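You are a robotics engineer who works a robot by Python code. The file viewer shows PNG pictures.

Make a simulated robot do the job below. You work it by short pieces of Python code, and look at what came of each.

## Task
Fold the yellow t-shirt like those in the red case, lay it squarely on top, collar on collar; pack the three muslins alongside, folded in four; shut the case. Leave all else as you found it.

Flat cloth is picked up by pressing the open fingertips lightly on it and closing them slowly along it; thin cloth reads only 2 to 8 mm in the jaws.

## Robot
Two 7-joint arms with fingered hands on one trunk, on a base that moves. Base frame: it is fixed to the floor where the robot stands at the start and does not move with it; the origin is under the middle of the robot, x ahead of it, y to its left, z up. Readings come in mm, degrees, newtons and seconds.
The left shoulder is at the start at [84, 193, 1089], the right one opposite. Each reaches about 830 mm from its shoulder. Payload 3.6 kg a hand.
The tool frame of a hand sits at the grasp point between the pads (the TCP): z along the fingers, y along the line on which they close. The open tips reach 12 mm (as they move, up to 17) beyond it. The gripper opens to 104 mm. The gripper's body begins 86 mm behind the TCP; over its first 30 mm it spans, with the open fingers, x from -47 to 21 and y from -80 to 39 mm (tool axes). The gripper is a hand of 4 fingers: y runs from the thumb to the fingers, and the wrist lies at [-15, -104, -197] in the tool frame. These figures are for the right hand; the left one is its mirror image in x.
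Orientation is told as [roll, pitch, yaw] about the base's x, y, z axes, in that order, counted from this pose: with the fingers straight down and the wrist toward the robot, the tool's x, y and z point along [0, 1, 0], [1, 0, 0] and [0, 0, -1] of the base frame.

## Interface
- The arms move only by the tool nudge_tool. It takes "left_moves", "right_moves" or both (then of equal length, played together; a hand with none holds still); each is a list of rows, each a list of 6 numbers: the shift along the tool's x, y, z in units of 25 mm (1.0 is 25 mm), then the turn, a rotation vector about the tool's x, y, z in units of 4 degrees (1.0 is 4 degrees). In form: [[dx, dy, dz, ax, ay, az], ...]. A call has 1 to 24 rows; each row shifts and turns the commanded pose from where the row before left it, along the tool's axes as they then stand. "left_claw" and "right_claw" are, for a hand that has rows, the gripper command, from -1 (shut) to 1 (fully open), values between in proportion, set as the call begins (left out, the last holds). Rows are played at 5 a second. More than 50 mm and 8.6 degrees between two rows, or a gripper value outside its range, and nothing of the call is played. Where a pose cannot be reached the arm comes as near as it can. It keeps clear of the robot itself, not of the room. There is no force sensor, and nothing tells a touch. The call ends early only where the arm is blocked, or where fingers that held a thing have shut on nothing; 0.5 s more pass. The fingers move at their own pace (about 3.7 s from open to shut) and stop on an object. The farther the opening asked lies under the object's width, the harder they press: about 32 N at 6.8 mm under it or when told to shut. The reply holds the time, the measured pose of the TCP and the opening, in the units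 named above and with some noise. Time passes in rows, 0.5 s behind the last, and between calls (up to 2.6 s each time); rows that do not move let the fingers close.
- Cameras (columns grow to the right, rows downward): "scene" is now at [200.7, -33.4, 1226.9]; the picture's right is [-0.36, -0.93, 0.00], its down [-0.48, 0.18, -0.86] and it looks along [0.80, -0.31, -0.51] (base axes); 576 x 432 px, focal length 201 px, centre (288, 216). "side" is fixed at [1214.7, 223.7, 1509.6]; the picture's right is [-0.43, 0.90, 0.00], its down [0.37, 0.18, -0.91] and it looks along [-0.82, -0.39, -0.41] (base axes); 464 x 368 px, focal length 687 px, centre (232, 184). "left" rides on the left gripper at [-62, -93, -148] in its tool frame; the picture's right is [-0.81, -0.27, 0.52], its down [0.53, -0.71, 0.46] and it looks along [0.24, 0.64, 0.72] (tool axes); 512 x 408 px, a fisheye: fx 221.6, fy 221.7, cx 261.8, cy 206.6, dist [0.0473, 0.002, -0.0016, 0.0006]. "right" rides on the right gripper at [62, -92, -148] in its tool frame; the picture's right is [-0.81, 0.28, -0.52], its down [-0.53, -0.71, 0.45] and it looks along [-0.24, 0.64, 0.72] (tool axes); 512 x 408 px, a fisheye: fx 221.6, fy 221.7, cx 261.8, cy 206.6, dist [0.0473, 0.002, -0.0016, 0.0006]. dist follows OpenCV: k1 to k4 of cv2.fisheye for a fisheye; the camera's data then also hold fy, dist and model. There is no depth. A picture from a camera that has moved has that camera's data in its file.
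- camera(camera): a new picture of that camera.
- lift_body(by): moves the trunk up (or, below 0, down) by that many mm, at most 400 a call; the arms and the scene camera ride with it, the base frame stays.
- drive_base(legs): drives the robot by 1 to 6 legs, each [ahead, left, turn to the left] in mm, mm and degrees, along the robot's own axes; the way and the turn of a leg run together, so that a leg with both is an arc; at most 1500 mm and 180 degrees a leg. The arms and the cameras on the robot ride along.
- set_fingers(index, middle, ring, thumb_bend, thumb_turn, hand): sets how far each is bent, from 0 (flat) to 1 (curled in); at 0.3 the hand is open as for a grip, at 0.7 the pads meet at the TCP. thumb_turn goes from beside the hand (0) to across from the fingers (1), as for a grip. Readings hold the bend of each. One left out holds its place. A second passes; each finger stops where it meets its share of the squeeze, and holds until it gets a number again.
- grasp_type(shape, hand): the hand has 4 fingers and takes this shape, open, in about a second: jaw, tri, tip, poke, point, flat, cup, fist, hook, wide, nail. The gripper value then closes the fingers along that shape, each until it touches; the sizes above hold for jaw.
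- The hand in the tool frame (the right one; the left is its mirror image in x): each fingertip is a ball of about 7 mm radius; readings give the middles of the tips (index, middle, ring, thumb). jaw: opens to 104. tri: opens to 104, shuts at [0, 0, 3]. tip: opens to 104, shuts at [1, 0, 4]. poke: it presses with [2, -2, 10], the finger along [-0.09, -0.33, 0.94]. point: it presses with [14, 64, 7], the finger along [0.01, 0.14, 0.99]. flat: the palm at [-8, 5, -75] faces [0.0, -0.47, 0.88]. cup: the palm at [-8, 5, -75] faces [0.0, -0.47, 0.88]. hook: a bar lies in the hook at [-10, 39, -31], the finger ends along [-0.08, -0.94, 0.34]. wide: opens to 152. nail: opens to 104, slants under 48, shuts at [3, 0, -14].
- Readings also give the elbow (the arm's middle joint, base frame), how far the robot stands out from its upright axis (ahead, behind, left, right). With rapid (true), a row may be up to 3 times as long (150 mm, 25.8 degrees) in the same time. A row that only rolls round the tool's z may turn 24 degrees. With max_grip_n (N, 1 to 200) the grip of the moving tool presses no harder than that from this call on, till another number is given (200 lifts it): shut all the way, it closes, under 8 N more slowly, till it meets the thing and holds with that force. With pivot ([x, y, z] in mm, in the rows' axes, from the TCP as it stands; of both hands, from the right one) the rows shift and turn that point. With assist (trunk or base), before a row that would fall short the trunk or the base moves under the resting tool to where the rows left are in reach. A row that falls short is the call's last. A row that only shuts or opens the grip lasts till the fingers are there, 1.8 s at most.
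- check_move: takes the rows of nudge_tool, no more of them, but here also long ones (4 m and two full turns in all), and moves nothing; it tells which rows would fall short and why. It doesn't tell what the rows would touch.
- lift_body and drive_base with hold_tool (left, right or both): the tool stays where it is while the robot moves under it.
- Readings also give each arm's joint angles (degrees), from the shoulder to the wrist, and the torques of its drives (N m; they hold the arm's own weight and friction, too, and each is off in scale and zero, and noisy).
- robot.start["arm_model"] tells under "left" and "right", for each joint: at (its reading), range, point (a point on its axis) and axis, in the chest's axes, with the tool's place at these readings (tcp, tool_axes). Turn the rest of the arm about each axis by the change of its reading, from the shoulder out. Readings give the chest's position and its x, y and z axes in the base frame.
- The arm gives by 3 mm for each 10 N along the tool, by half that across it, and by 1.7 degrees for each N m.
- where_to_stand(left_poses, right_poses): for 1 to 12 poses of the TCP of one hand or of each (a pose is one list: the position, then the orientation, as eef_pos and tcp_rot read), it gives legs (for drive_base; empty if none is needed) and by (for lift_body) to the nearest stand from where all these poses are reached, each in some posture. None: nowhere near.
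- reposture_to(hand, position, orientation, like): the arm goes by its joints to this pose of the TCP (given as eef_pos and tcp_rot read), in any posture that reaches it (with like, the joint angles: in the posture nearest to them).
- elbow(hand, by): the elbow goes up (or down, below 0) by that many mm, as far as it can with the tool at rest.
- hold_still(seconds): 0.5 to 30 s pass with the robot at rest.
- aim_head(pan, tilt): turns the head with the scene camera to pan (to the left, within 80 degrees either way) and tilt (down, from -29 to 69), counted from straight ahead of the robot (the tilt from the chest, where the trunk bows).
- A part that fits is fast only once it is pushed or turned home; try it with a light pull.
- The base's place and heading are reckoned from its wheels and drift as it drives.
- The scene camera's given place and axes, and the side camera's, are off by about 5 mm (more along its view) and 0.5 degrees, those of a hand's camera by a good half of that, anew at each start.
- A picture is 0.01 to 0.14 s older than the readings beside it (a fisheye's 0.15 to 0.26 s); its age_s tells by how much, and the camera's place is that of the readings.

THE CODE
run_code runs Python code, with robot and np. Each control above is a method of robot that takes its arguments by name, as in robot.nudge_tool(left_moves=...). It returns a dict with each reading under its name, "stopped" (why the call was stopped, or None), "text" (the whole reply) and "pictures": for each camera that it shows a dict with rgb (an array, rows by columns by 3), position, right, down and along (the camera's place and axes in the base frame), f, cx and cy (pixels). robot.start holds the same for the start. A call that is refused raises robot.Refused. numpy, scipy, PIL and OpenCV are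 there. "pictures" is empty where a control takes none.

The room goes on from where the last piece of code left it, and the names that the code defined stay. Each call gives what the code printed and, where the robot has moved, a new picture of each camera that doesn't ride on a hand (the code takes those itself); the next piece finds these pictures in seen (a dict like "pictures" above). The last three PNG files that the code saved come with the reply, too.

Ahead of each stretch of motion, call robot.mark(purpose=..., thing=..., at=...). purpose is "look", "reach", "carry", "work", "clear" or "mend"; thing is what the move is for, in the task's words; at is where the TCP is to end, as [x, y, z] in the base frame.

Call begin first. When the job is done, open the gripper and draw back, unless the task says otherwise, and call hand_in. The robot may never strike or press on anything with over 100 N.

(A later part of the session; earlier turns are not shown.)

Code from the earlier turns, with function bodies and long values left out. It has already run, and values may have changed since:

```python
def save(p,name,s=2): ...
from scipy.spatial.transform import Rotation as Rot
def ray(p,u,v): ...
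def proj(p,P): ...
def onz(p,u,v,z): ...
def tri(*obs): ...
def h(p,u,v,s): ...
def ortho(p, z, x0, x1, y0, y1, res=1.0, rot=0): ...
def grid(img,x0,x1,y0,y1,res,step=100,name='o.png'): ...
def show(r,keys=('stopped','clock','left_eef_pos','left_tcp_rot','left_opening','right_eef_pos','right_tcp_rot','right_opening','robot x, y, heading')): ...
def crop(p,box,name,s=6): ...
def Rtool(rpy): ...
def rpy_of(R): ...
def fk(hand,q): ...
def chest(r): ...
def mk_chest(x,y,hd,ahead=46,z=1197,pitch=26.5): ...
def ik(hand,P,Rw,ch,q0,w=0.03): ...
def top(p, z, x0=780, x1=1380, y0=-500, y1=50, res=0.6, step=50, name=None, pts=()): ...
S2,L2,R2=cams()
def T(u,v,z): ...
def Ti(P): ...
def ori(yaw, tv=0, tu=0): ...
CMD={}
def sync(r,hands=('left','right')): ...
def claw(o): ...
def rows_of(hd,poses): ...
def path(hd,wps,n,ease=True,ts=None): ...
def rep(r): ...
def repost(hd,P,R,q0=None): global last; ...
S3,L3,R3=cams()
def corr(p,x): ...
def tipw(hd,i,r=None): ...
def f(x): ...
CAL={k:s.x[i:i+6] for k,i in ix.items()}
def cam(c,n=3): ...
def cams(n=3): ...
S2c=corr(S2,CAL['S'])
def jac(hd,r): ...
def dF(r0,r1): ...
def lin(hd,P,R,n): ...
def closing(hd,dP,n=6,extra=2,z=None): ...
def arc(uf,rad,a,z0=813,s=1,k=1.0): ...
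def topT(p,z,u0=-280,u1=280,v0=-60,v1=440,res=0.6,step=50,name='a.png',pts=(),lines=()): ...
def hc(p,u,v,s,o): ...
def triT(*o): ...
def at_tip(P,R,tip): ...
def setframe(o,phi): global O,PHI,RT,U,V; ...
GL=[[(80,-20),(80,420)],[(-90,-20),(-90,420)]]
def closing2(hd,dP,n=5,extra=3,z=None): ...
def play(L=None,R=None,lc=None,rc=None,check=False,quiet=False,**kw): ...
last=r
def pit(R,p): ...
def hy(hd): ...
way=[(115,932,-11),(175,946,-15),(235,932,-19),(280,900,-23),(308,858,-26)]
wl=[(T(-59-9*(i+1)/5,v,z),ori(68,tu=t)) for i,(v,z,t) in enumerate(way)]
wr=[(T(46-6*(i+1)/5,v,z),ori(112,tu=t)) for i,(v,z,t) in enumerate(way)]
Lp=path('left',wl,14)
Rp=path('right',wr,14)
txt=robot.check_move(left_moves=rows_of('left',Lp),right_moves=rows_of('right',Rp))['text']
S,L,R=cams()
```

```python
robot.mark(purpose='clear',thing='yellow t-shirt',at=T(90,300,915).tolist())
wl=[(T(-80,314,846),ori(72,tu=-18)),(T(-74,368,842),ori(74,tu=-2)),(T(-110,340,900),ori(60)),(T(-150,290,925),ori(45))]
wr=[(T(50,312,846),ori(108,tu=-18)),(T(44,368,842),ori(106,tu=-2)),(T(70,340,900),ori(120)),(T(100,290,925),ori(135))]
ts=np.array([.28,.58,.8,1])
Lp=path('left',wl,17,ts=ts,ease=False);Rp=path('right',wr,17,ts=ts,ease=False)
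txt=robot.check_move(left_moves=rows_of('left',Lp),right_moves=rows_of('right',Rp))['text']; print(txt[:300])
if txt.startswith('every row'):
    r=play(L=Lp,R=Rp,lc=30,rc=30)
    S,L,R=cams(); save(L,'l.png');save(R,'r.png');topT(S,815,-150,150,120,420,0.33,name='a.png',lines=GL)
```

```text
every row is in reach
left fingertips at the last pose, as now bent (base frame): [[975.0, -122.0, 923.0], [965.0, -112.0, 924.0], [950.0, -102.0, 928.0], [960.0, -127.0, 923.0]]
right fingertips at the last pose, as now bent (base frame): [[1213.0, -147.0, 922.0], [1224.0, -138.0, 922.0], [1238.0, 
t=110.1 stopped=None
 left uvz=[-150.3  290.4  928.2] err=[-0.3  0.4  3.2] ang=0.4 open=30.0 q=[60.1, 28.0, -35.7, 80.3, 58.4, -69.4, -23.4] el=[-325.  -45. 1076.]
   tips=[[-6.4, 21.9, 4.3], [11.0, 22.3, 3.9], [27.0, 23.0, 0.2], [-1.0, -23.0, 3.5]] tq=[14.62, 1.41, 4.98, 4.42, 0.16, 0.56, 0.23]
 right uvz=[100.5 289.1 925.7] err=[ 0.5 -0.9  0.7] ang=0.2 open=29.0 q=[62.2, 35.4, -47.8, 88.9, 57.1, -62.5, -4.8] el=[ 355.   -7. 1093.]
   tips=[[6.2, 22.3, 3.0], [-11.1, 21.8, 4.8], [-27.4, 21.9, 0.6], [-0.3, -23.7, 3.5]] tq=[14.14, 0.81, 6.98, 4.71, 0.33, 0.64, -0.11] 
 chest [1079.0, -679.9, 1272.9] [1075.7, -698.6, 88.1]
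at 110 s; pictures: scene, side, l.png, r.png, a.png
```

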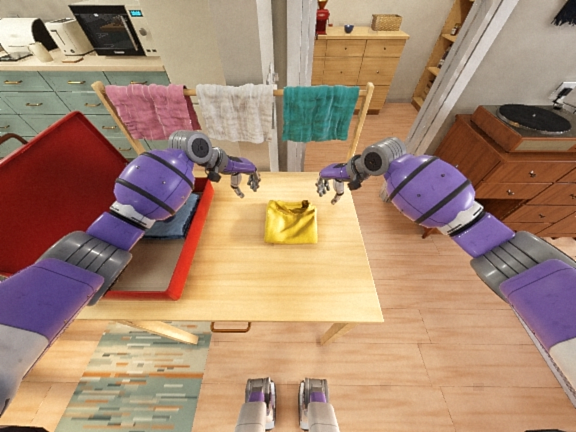

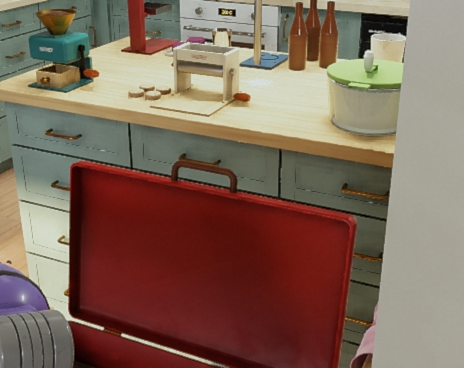

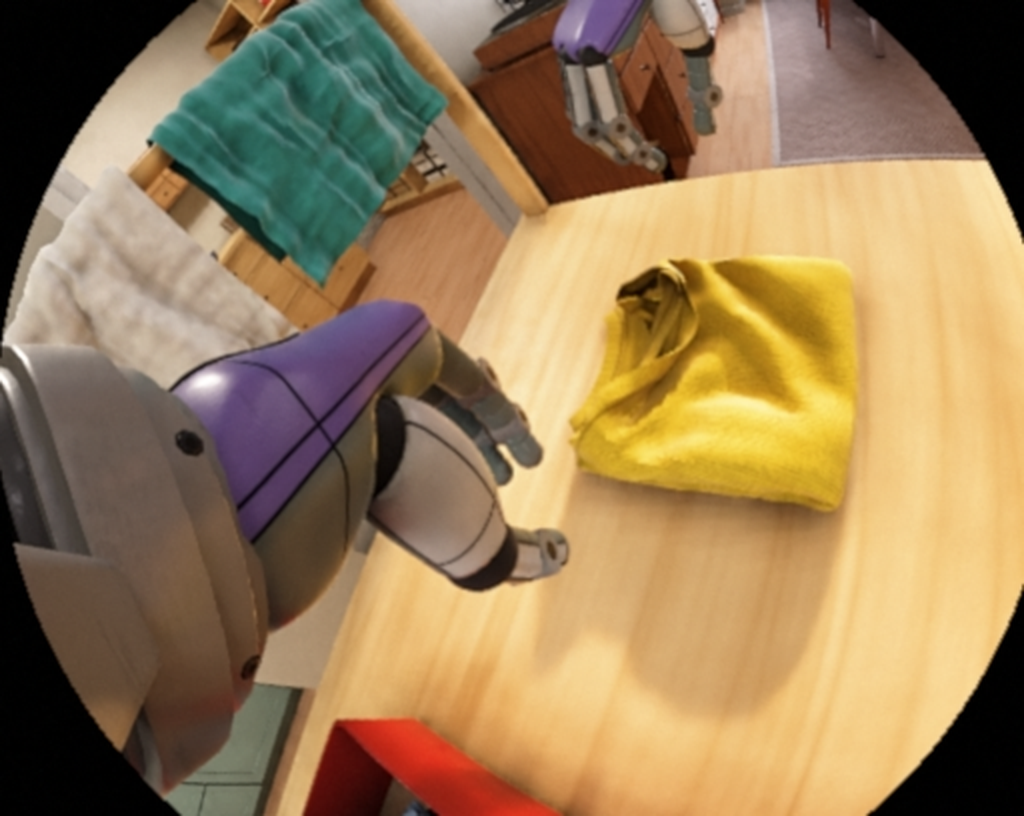

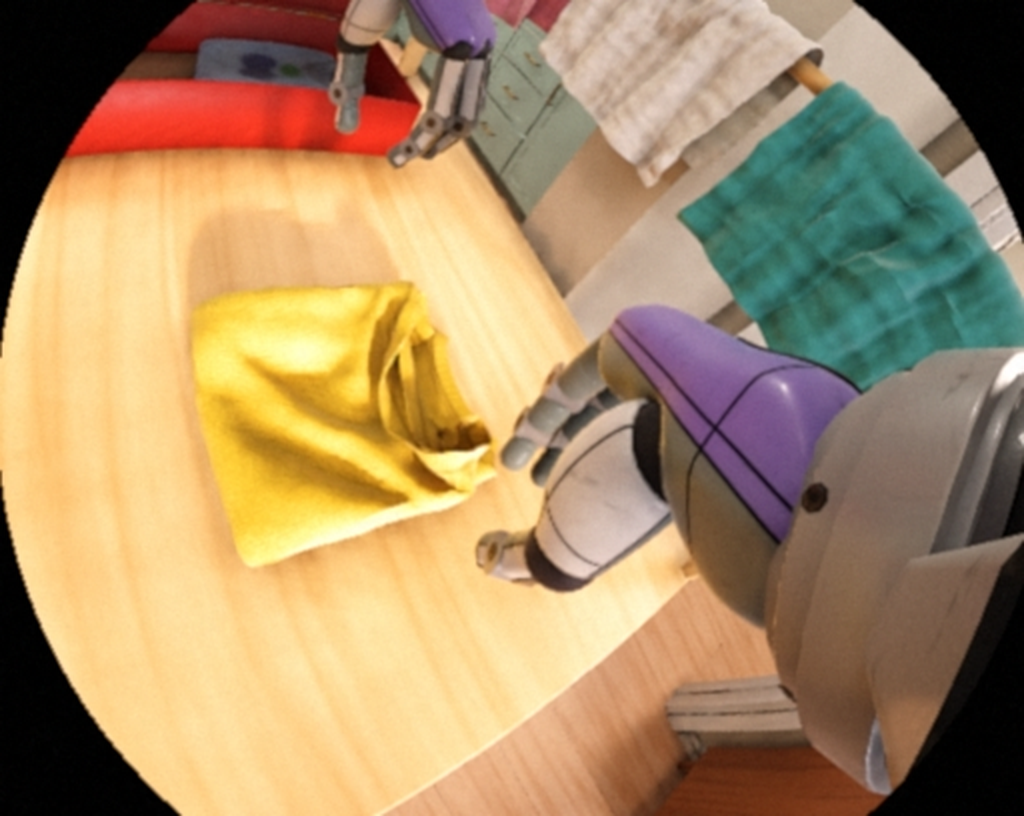

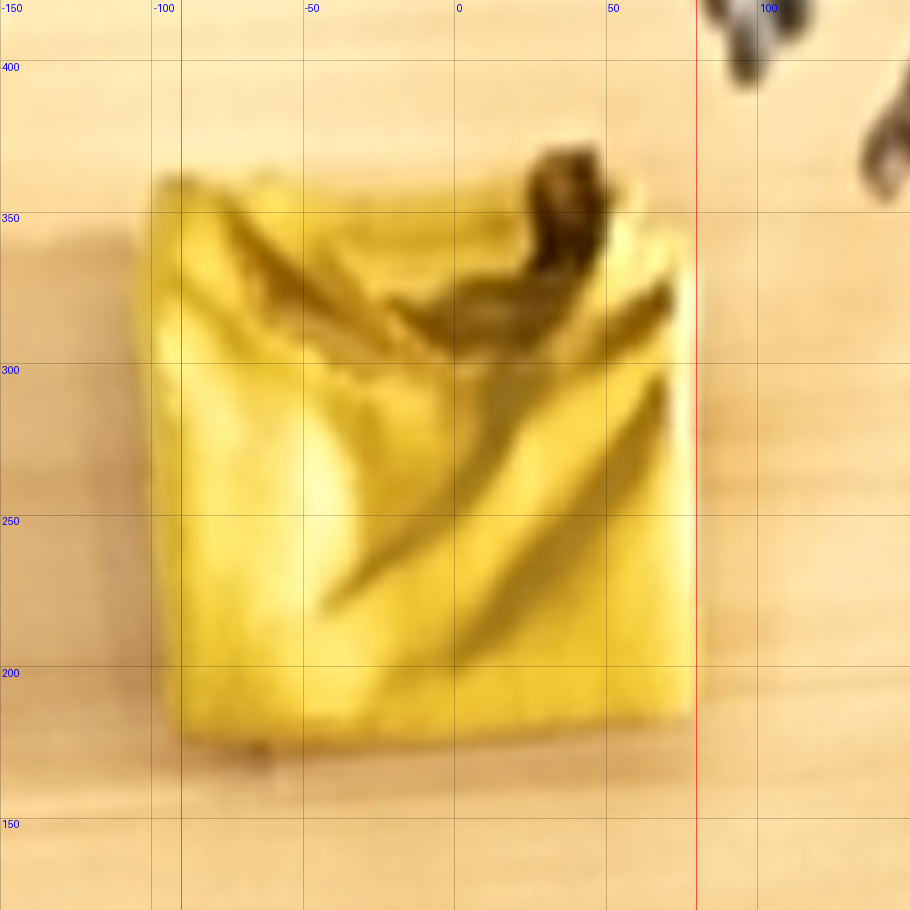

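```python
sync(last)
crop(L,(270,115,440,270),'l.png',6);crop(R,(85,130,260,295),'r.png',6);crop(S,(255,190,330,255),'s.png',12)
print('fold L',triT(h(L,836,508,2),h(R,197,305,2)))
print('fold R',triT(h(L,848,263,2),h(R,245,564,2)))
print('hem tip R',triT(h(L,670,262,2),h(R,489,445,2)))
print('hem L',triT(h(L,573,420,2),h(R,412,285,2)))
```

```text
fold L (array([-96.3, 175.3, 817.5]), [1.7, 1.3])
fold R (array([ 79.1, 181.7, 820.9]), [1.1, 1.5])
hem tip R (array([ 54.2, 317.9, 856.1]), [9.6, 11.8])
hem L (array([-84.1, 332.6, 849. ]), [2.9, 2.5])
at 110 s; pictures: l.png, r.png, s.png
```

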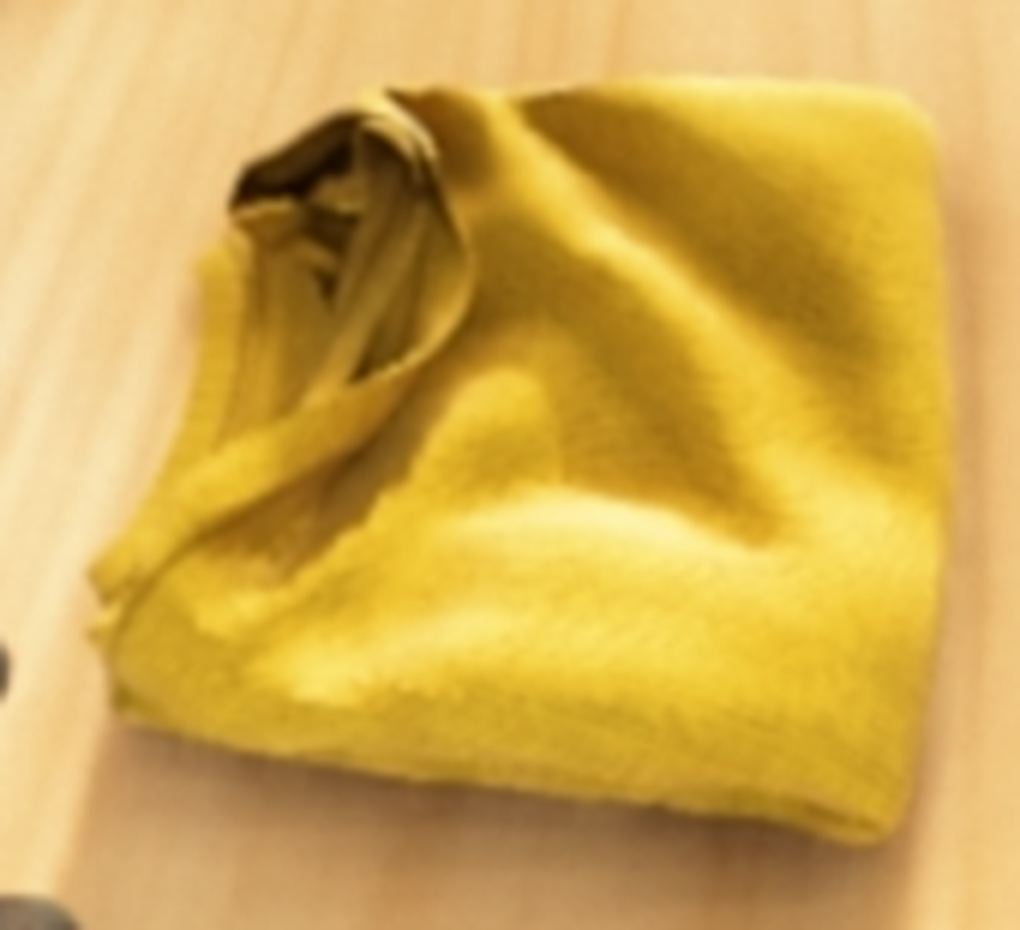

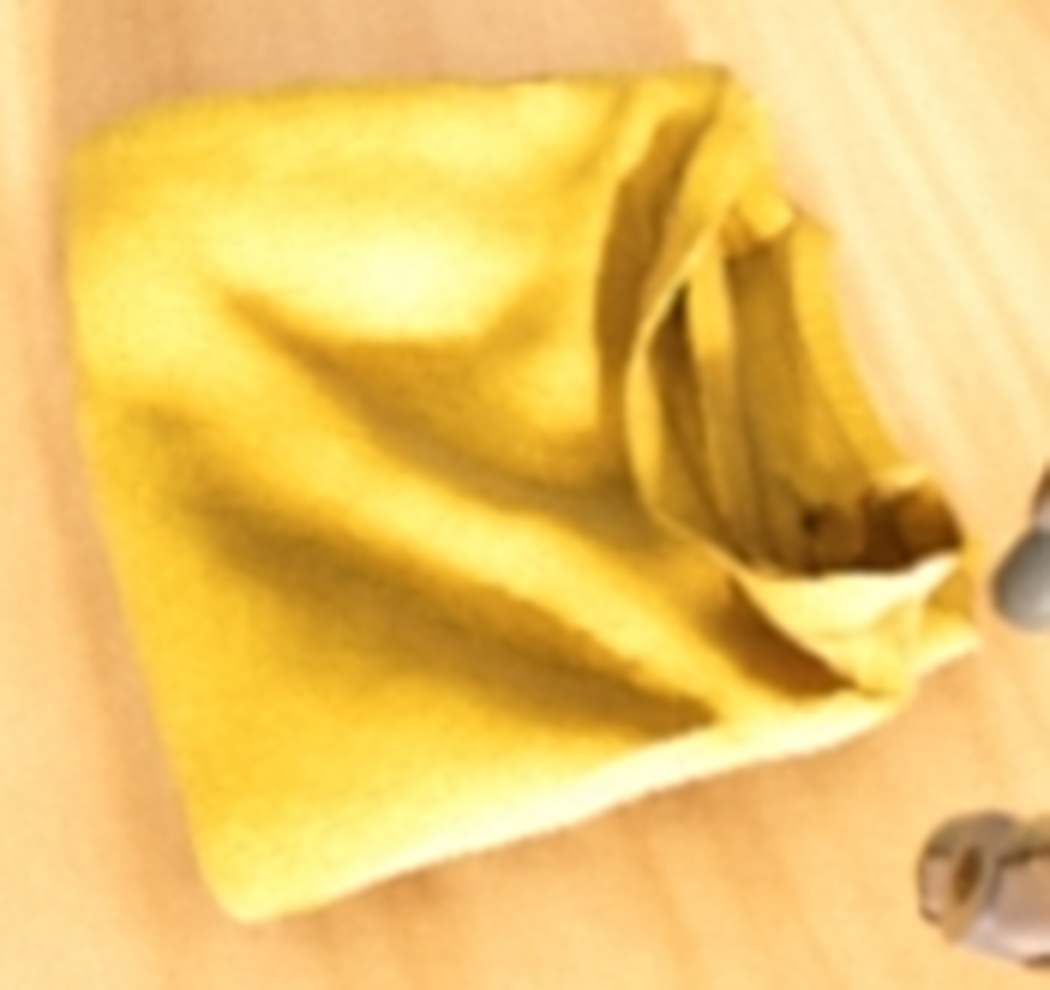

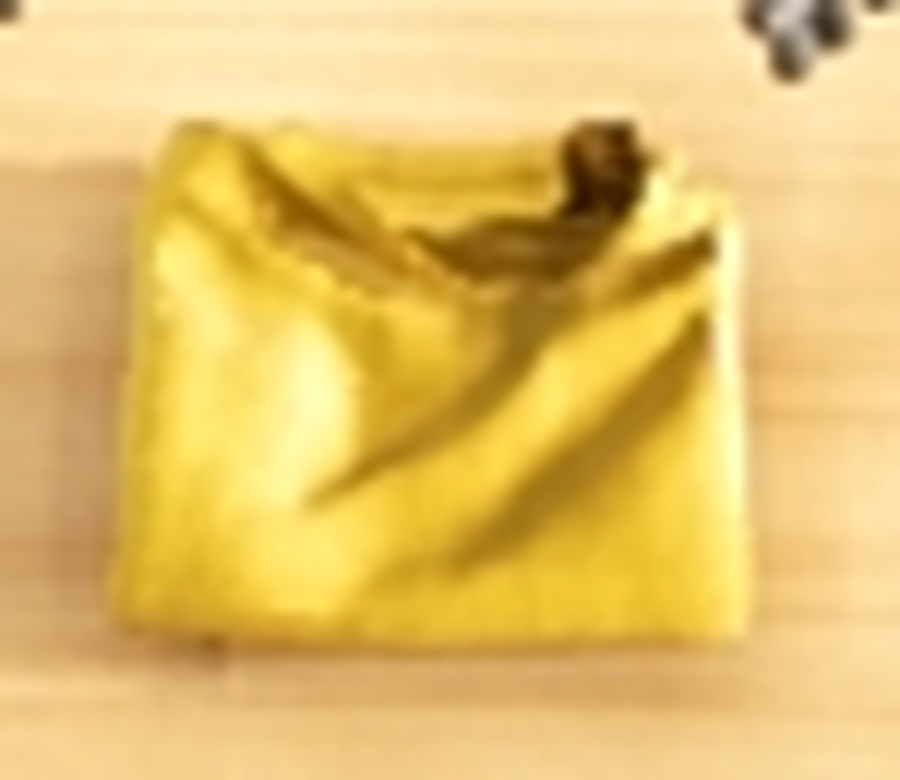

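```python
ch=chest(last)
for hd,y0,y1 in(('left',-10,170),('right',190,10)):
    q=np.array(last[hd+'_joint angles'])
    for s_ in np.linspace(0,1,5):
        P=T(-8,300-130*s_,825)
        q,e,a,el=ik(hd,P,ori(y0+(y1-y0)*s_),ch,q); print(hd,round(y0+(y1-y0)*s_),q,round(e,1),round(a,1),Ti(el))
L2c=corr(L2,CAL['L']);R2c=corr(R2,CAL['R']);R3c=corr(R3,CAL['R'])
print('case BR top',tri(h(S2c,597,501,3),h(R2c,155,167,2)))
print('case BR bot',tri(h(S2c,615,547,3),h(R2c,155,202,2)))
print('case BL top',tri(h(S2c,378,501,3),h(L2c,372,612,2),h(R2c,85,124,2)))
print('green',tri(h(S2c,455,602,3),h(L2c,440,656,2),h(R2c,58,192,2)))
print('lid far top',tri(h(S2c,118,252,3),h(R3c,862,208,2)))
print('lid near top',tri(h(R3c,712,39,2),h(S,0,0,1))[0])
```

```text
left -10 [  79.    -6.7  -39.1   11.7   71.1  -70.3 -101.2] 11.9 4.9 [-143.7   38.9 1142.2]
left 35 [ 54.    8.7 -39.   67.2  47.  -60.8 -32.3] 0.0 0.0 [-221.9  -43.4 1032.1]
left 80 [ 40.8   6.4 -40.3  87.6   3.3 -68.7  28.3] 0.0 0.0 [-205.  -101.6  990.3]
left 125 [ 39.7  -2.8 -45.7  84.6 -21.7 -92.9  73.3] 0.0 0.0 [-152.2 -105.8  988.3]
left 170 [  43.4  -15.3  -40.5   68.2  -28.6 -113.6  109.6] 0.0 0.0 [ -89.   -88.4 1011.8]
right 190 [ 78.7  -3.1 -42.6  12.6  76.4 -69.7 -97.1] 5.0 2.0 [ 149.7   60.2 1138.6]
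right 145 [ 50.7  11.6 -37.   72.8  42.2 -60.6 -23.9] 0.0 0.0 [ 237.8  -26.6 1022.8]
right 100 [ 39.3   7.1 -39.   89.5  -1.  -71.5  34.7] 0.0 0.0 [215.9 -80.1 987. ]
right 55 [ 39.1  -3.8 -43.1  83.9 -24.4 -96.   77.3] 0.0 0.0 [155.5 -87.  987.8]
right 10 [  43.3  -17.1  -35.1   66.3  -31.7 -115.   112.8] 0.1 0.0 [  87.3  -76.6 1014.7]
case BR top (array([805.1,   4.3, 877.6]), [0.5, 0.5])
case BR bot (array([802.7,   4.9, 806.6]), [0.2, 0.2])
case BL top (array([555.2,  22.8, 862.2]), [1.8, 1.8, 2.3])
green (array([ 675.3, -109.8,  837.8]), [0.6, 0.3, 0.6])
lid far top (array([ 540.3,  -24.9, 1119.3]), [5.7, 3.6])
lid near top [ 904.5 -419.4 1230.8]
at 110 s; pictures: none, as the robot has not moved
```

```python
RLs=ori(14)
Lp=path('left',[(T(-40,255,895),ori(22)),(T(-12,262,862),RLs),(T(-8,288,821),RLs)],13,ts=np.array([.4,.68,1]))
Rp=path('right',[(T(190,230,940),ori(120))],13)
def spin(P0,R0,c0,c1,ang,n):
    out=[]
    for i in range(1,n+1):
        t=i/n; t=0.7*t+0.3*(0.5-0.5*np.cos(np.pi*t))
        Q=Rot.from_euler('z',ang*t,degrees=True).as_matrix()
        out.append((c0+(c1-c0)*t+Q@(P0-c0),Q@R0))
    return out
for c1 in ((-110,200),(-60,200),(-110,230)):
    sp=spin(Lp[-1][0],RLs,T(-10,272,0),T(*c1,0),182,11)
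    print(c1,robot.check_move(left_moves=rows_of('left',Lp+sp))['text'][:330])
```

```text
(-110, 200) every row is in reach
left fingertips at the last pose, as now bent (base frame): [[974.0, -231.0, 816.0], [977.0, -248.0, 816.0], [979.0, -264.0, 820.0], [1019.0, -229.0, 817.0]]
(-60, 200) every row is in reach
left fingertips at the last pose, as now bent (base frame): [[1023.0, -236.0, 816.0], [1026.0, -253.0, 816.0], [1028.0, -269.0, 820.0], [1069.0, -234.0, 817.0]]
(-110, 230) every row is in reach
left fingertips at the last pose, as now bent (base frame): [[977.0, -201.0, 816.0], [980.0, -218.0, 816.0], [981.0, -234.0, 820.0], [1022.0, -199.0, 817.0]]
at 110 s; pictures: scene, side
```

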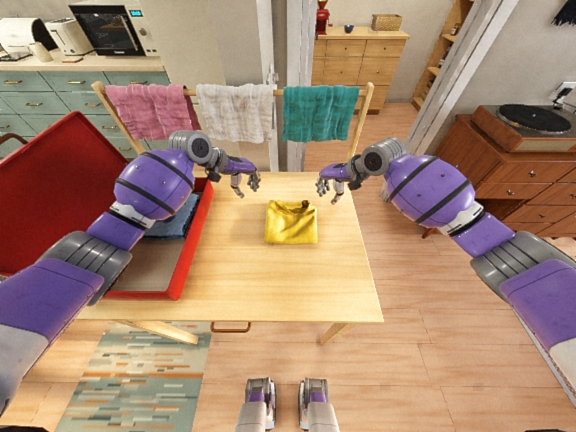

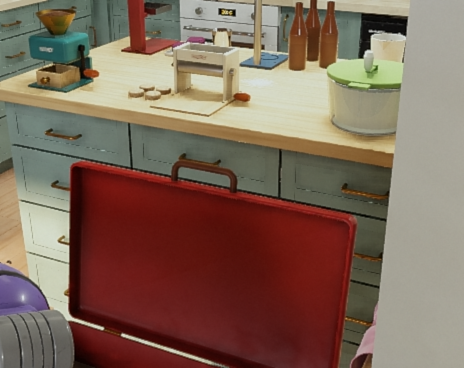

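```python
robot.mark(purpose='reach',thing='folded yellow t-shirt',at=T(-8,288,821).tolist())
r=play(L=Lp,R=Rp,lc=82,max_grip_n=200)
S,L,R=cams(); save(L,'l.png');save(R,'r.png');topT(S,815,-150,150,120,420,0.33,name='a.png')
```

```text
t=113.1 stopped=None
 left uvz=[ -7.9 287.7 821.3] err=[ 0.1 -0.3  0.3] ang=0.4 open=82.2 q=[67.5, 3.4, -44.3, 40.1, 68.9, -63.2, -66.9] el=[-194.    7. 1084.]
   tips=[[-6.3, 47.5, 3.4], [10.9, 48.2, 4.3], [28.0, 47.2, -0.3], [-0.9, -48.3, 3.0]] tq=[14.42, -1.0, 2.41, 4.56, -0.16, 0.56, 0.25]
 right uvz=[189.4 229.9 940.5] err=[-0.6 -0.1  0.5] ang=0.2 open=29.0 q=[50.1, 53.8, -41.1, 109.9, 51.6, -62.1, 16.2] el=[ 436.  -77. 1112.]
   tips=[[6.2, 22.3, 3.0], [-11.1, 21.8, 4.8], [-27.4, 21.9, 0.6], [-0.3, -23.7, 3.5]] tq=[10.47, 3.76, 7.38, 3.99, -0.04, 0.65, -0.09] 
 chest [1079.0, -680.3, 1273.1] [1075.7, -698.6, 88.1]
at 113 s; pictures: scene, side, l.png, r.png, a.png
```

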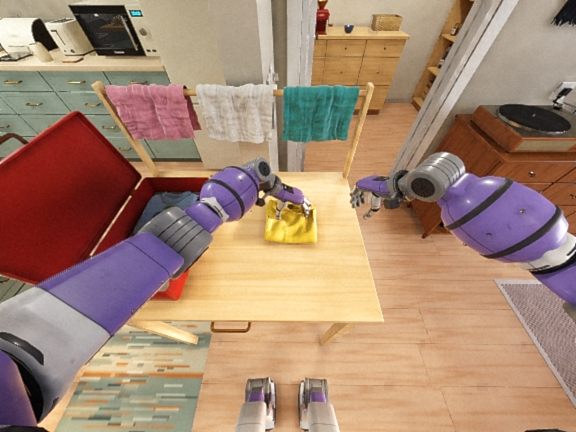

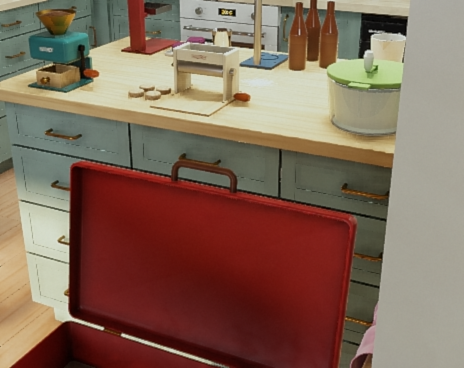

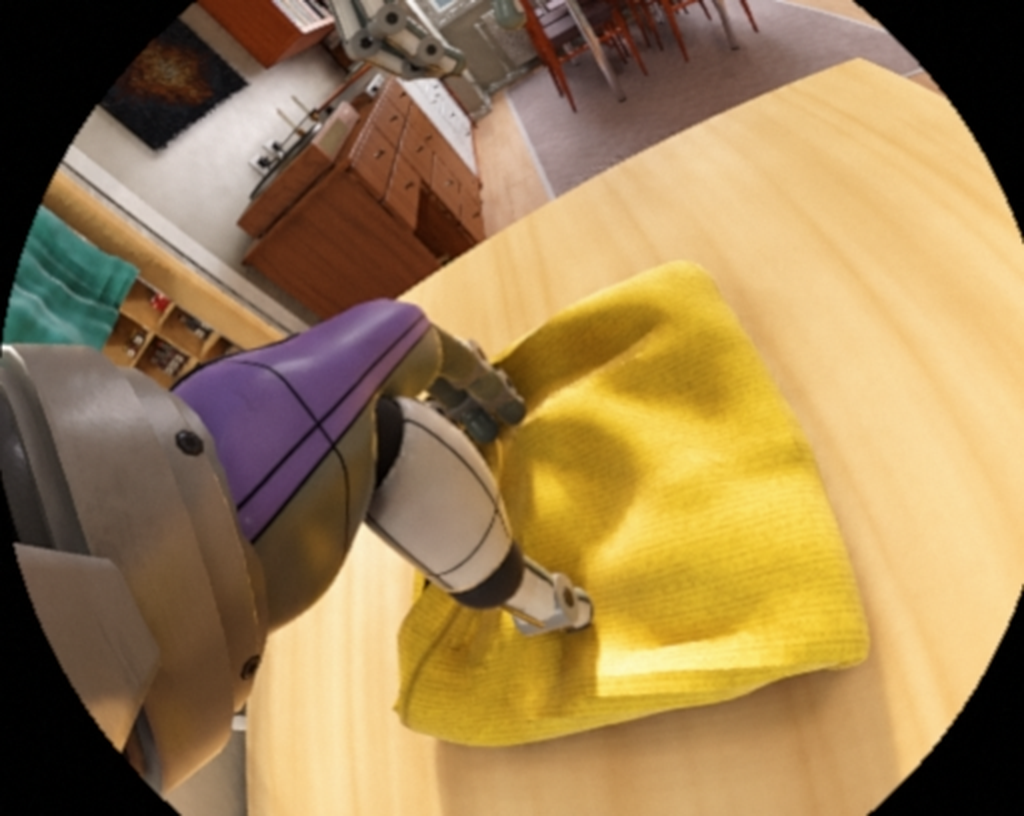

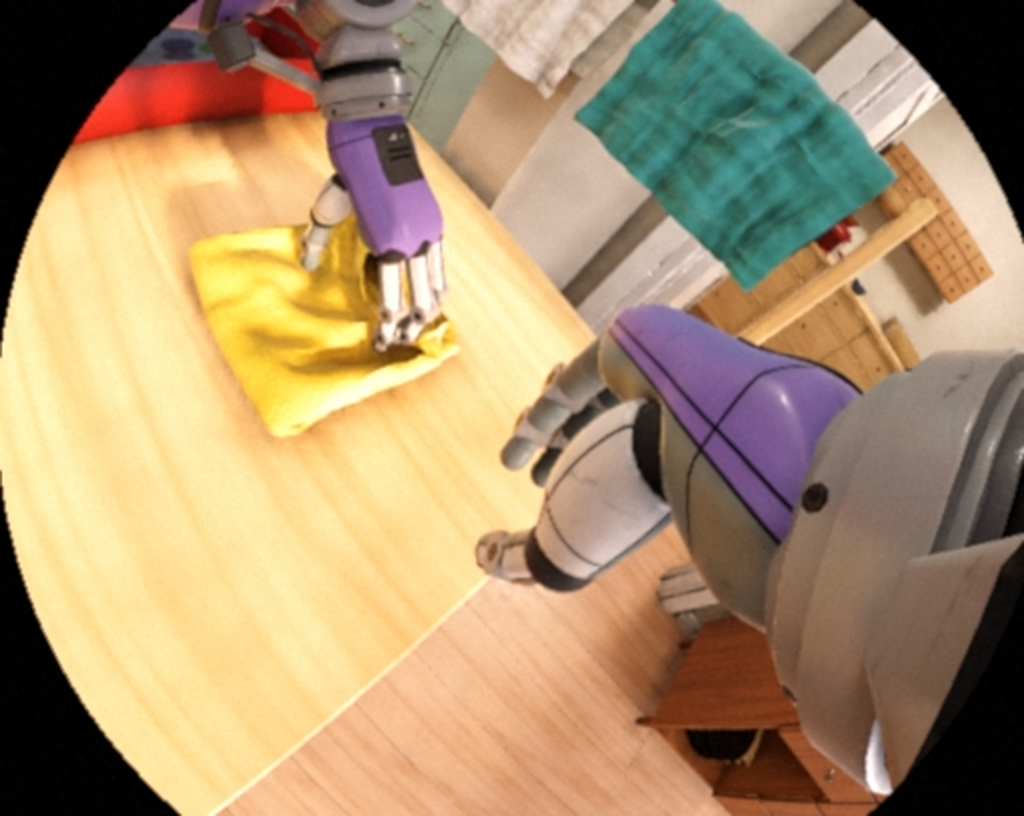

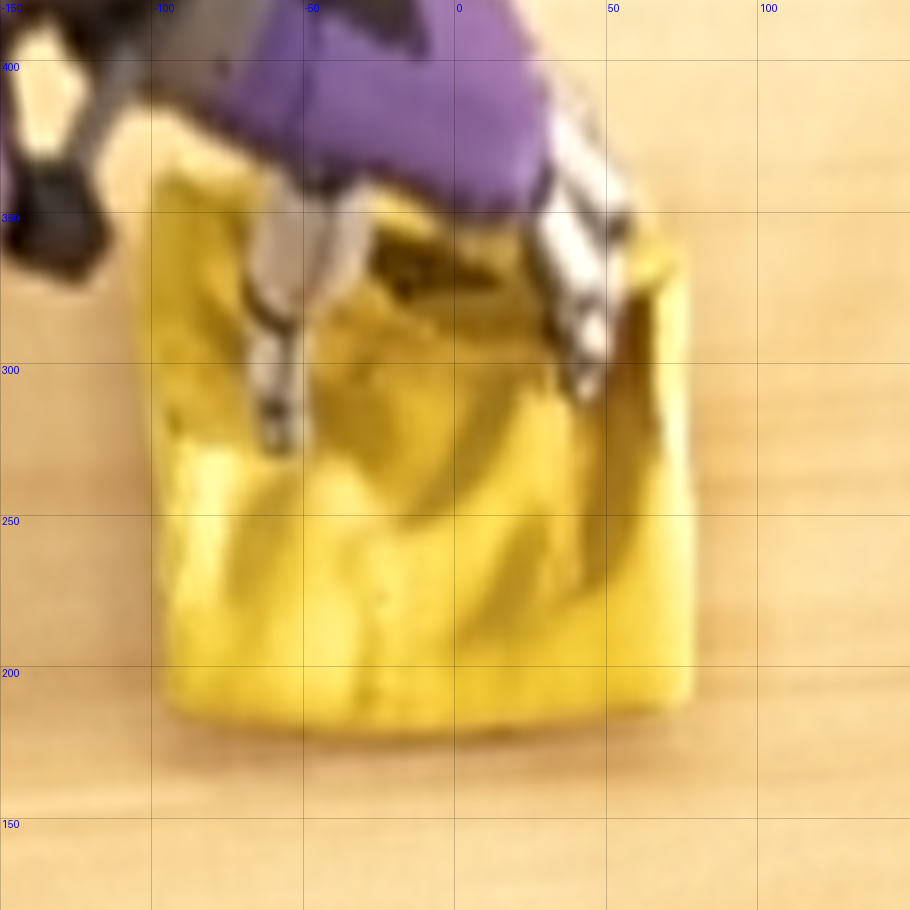

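```python
robot.mark(purpose='work',thing='folded yellow t-shirt, turn it round on the table',at=T(-112,190,818).tolist())
r=play(L=path('left',[(T(-8,288,817.5),RLs)],2),quiet=True); print(Ti(r['left_eef_pos']))
sp=spin(CMD['left'][0],RLs,T(-10,272,0),T(-110,205,0),183,28)
r=play(L=sp[:14])
S,L,R=cams(); save(L,'l.png');save(R,'r.png');topT(S,815,-250,150,50,420,0.4,name='a.png')
```

```text
[ -6.9 287.9 819.7]
t=117.5 stopped=None
 left uvz=[-76.1 241.2 820.7] err=[-0.1  1.1  3.2] ang=0.6 open=51.2 q=[42.0, 11.1, -42.5, 88.2, -4.8, -76.9, 53.6] el=[-230.  -99.  996.]
   tips=[[-6.7, 33.9, 5.0], [9.7, 40.1, 2.8], [26.2, 42.2, 0.8], [0.6, -28.0, 3.8]] tq=[8.52, -1.22, 2.21, 3.12, -0.28, 0.02, 0.25]
 right uvz=[189.2 229.8 940.7] err=[-0.8 -0.2  0.7] ang=0.1 open=29.0 q=[50.1, 53.7, -41.2, 109.9, 51.6, -62.1, 16.1] el=[ 436.  -76. 1112.]
   tips=[[6.2, 22.3, 3.0], [-11.1, 21.8, 4.8], [-27.4, 21.9, 0.6], [-0.3, -23.7, 3.5]] tq=[10.19, 3.75, 7.46, 4.24, -0.13, 0.69, -0.05] 
 chest [1079.1, -680.7, 1273.2] [1075.7, -698.6, 88.1]
at 118 s; pictures: scene, side, l.png, r.png, a.png
```

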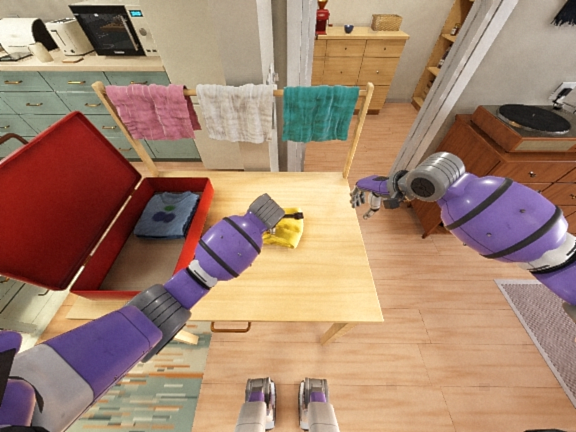

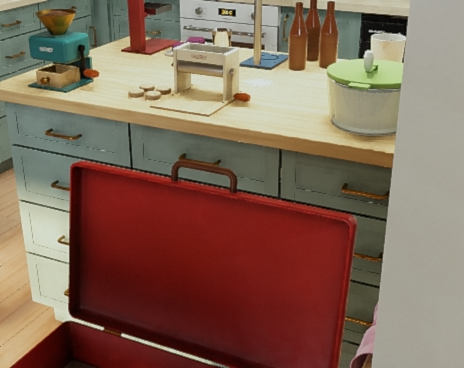

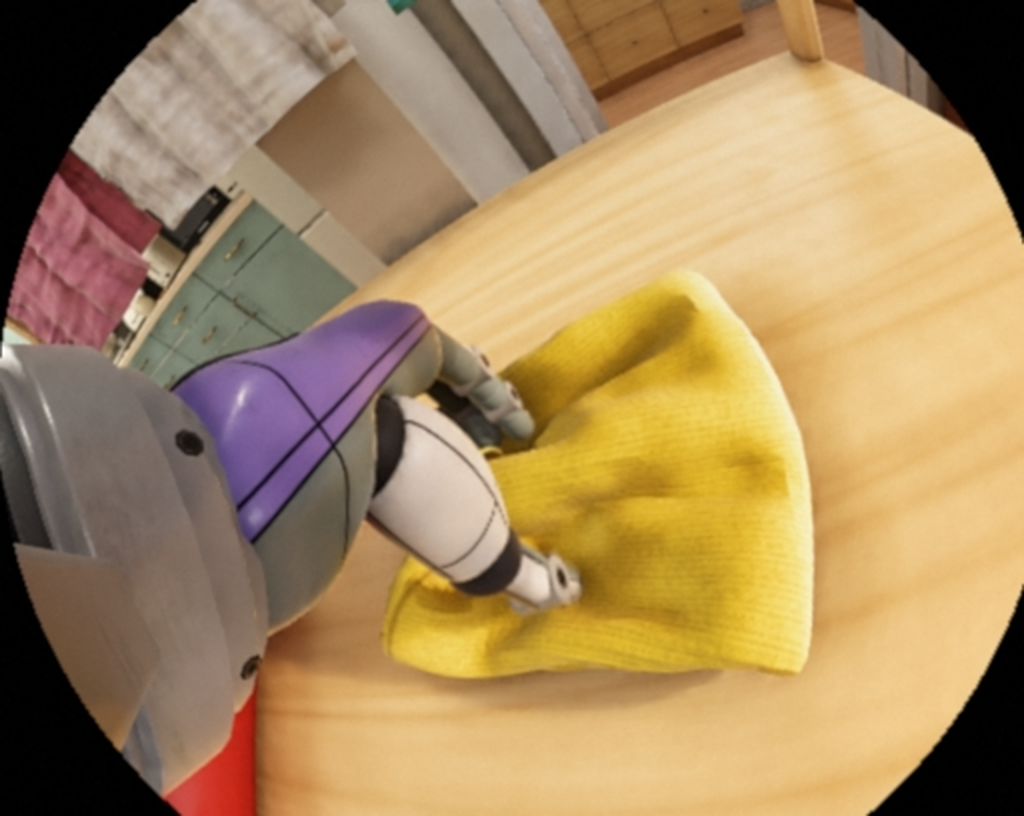

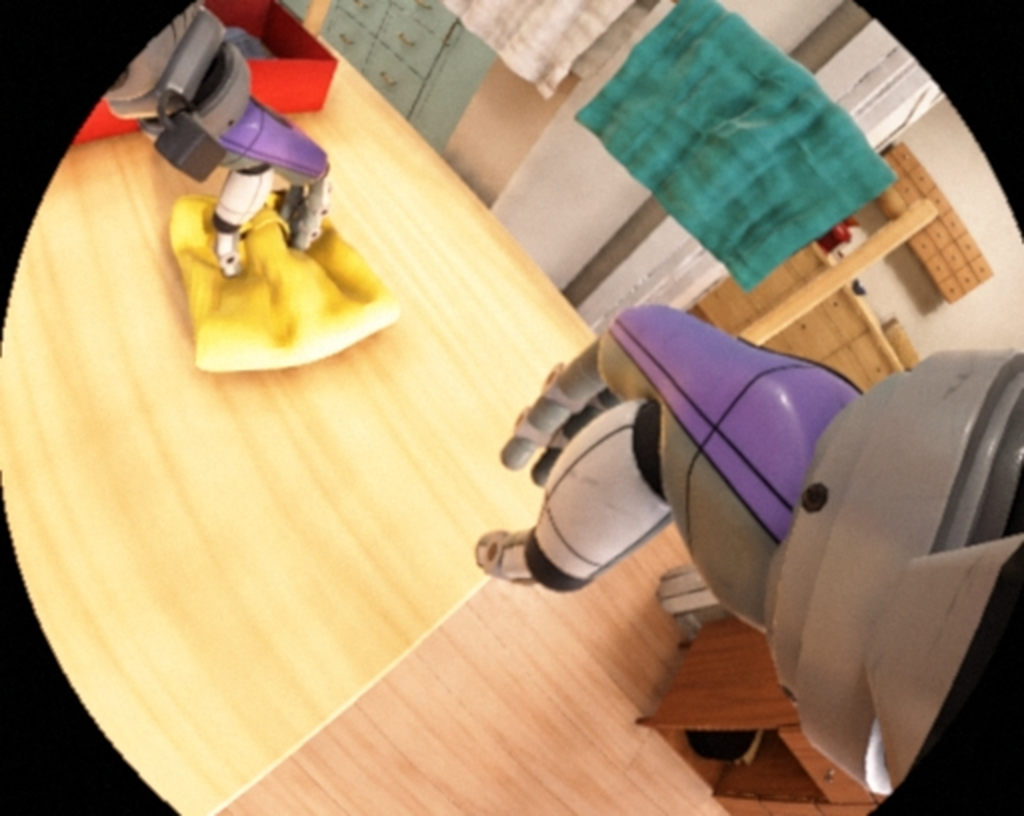

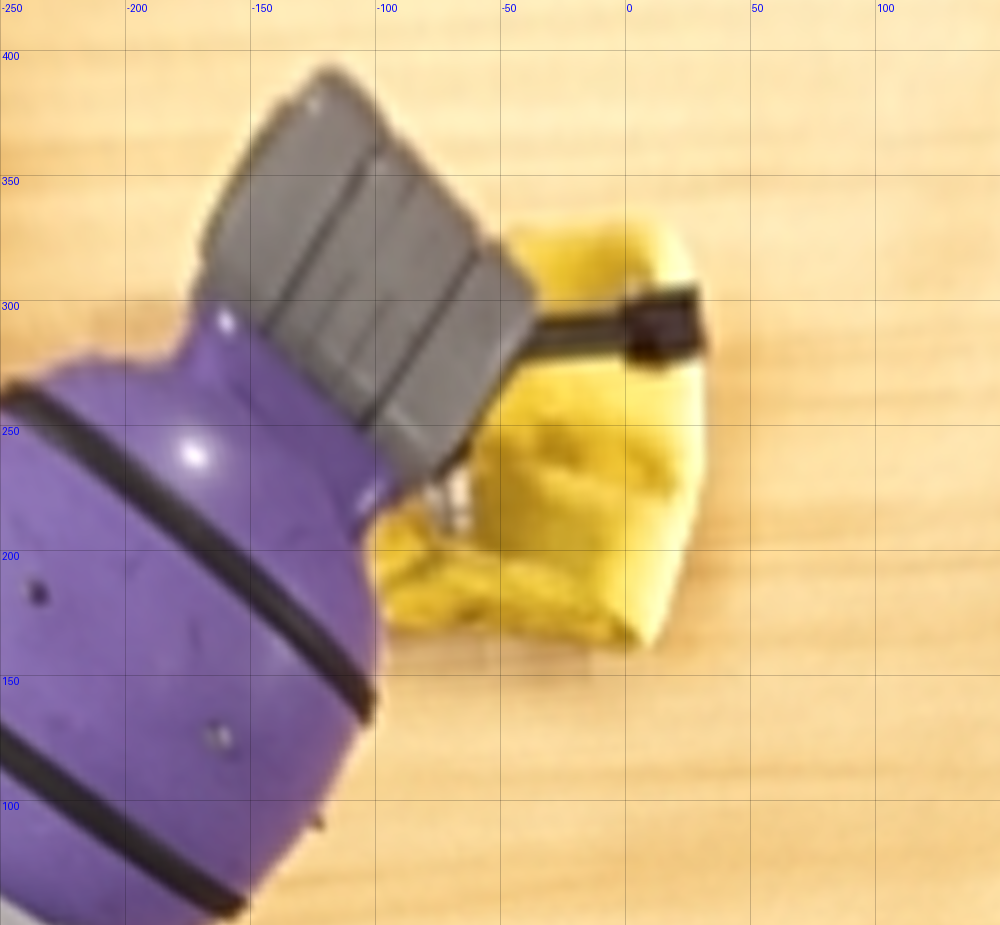

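```python
r=robot.set_fingers(hand='left',index=0.375,middle=0.38,ring=0.38,thumb_bend=0.375); last=r; rep(r); print(r['left_bend'])
sp2=[(P+np.array([0,0,0.8]),R_) for P,R_ in sp[14:]]
r=play(L=sp2)
S,L,R=cams(); save(L,'l.png');save(R,'r.png');topT(S,815,-250,150,50,420,0.4,name='a.png')
```

```text
t=119.8 stopped=None
 left uvz=[-75.9 241.1 819.6] err=[0.2 1.1 2.1] ang=0.2 open=83.5 q=[41.9, 10.9, -42.4, 88.0, -5.1, -77.0, 54.0] el=[-229.  -99.  995.]
   tips=[[-5.6, 48.6, 3.5], [11.4, 46.7, 2.7], [28.6, 48.6, 0.1], [3.3, -48.6, 3.1]] tq=[8.71, -1.44, 2.36, 4.16, -0.34, 0.15, 0.22]
 right uvz=[189.2 230.1 940.8] err=[-0.8  0.1  0.8] ang=0.2 open=29.0 q=[50.2, 53.7, -41.2, 109.9, 51.6, -62.1, 16.1] el=[ 436.  -76. 1112.]
   tips=[[6.2, 22.3, 3.0], [-11.1, 21.8, 4.8], [-27.4, 21.9, 0.6], [-0.3, -23.7, 3.5]] tq=[10.53, 4.01, 7.4, 3.98, -0.12, 0.68, -0.07] 
 chest [1079.0, -680.3, 1273.2] [1075.7, -698.6, 88.1]
[0.37, 0.39, 0.38, 0.37, 1.0]
t=123.1 stopped=None
 left uvz=[-111.   189.4  819.7] err=[0.2 0.5 1.4] ang=0.8 open=84.5 q=[47.1, -13.9, -19.8, 62.1, -33.8, -115.3, 117.4] el=[-107.  -66. 1021.]
   tips=[[-5.6, 48.6, 3.5], [10.0, 48.2, 3.0], [26.8, 49.2, 0.0], [5.3, -49.7, 2.7]] tq=[10.24, -4.91, 0.12, 4.08, -0.47, -0.19, 0.32]
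 right uvz=[189.5 230.3 940.6] err=[-0.5  0.3  0.6] ang=0.2 open=29.0 q=[50.2, 53.8, -41.1, 110.0, 51.6, -62.1, 16.1] el=[ 436.  -76. 1112.]
   tips=[[6.2, 22.3, 3.0], [-11.1, 21.8, 4.8], [-27.4, 21.9, 0.6], [-0.3, -23.7, 3.5]] tq=[9.96, 3.6, 7.13, 3.72, -0.15, 0.76, -0.11] 
 chest [1079.1, -679.9, 1272.9] [1075.7, -698.5, 88.1]
at 123 s; pictures: scene, side, l.png, r.png, a.png
```

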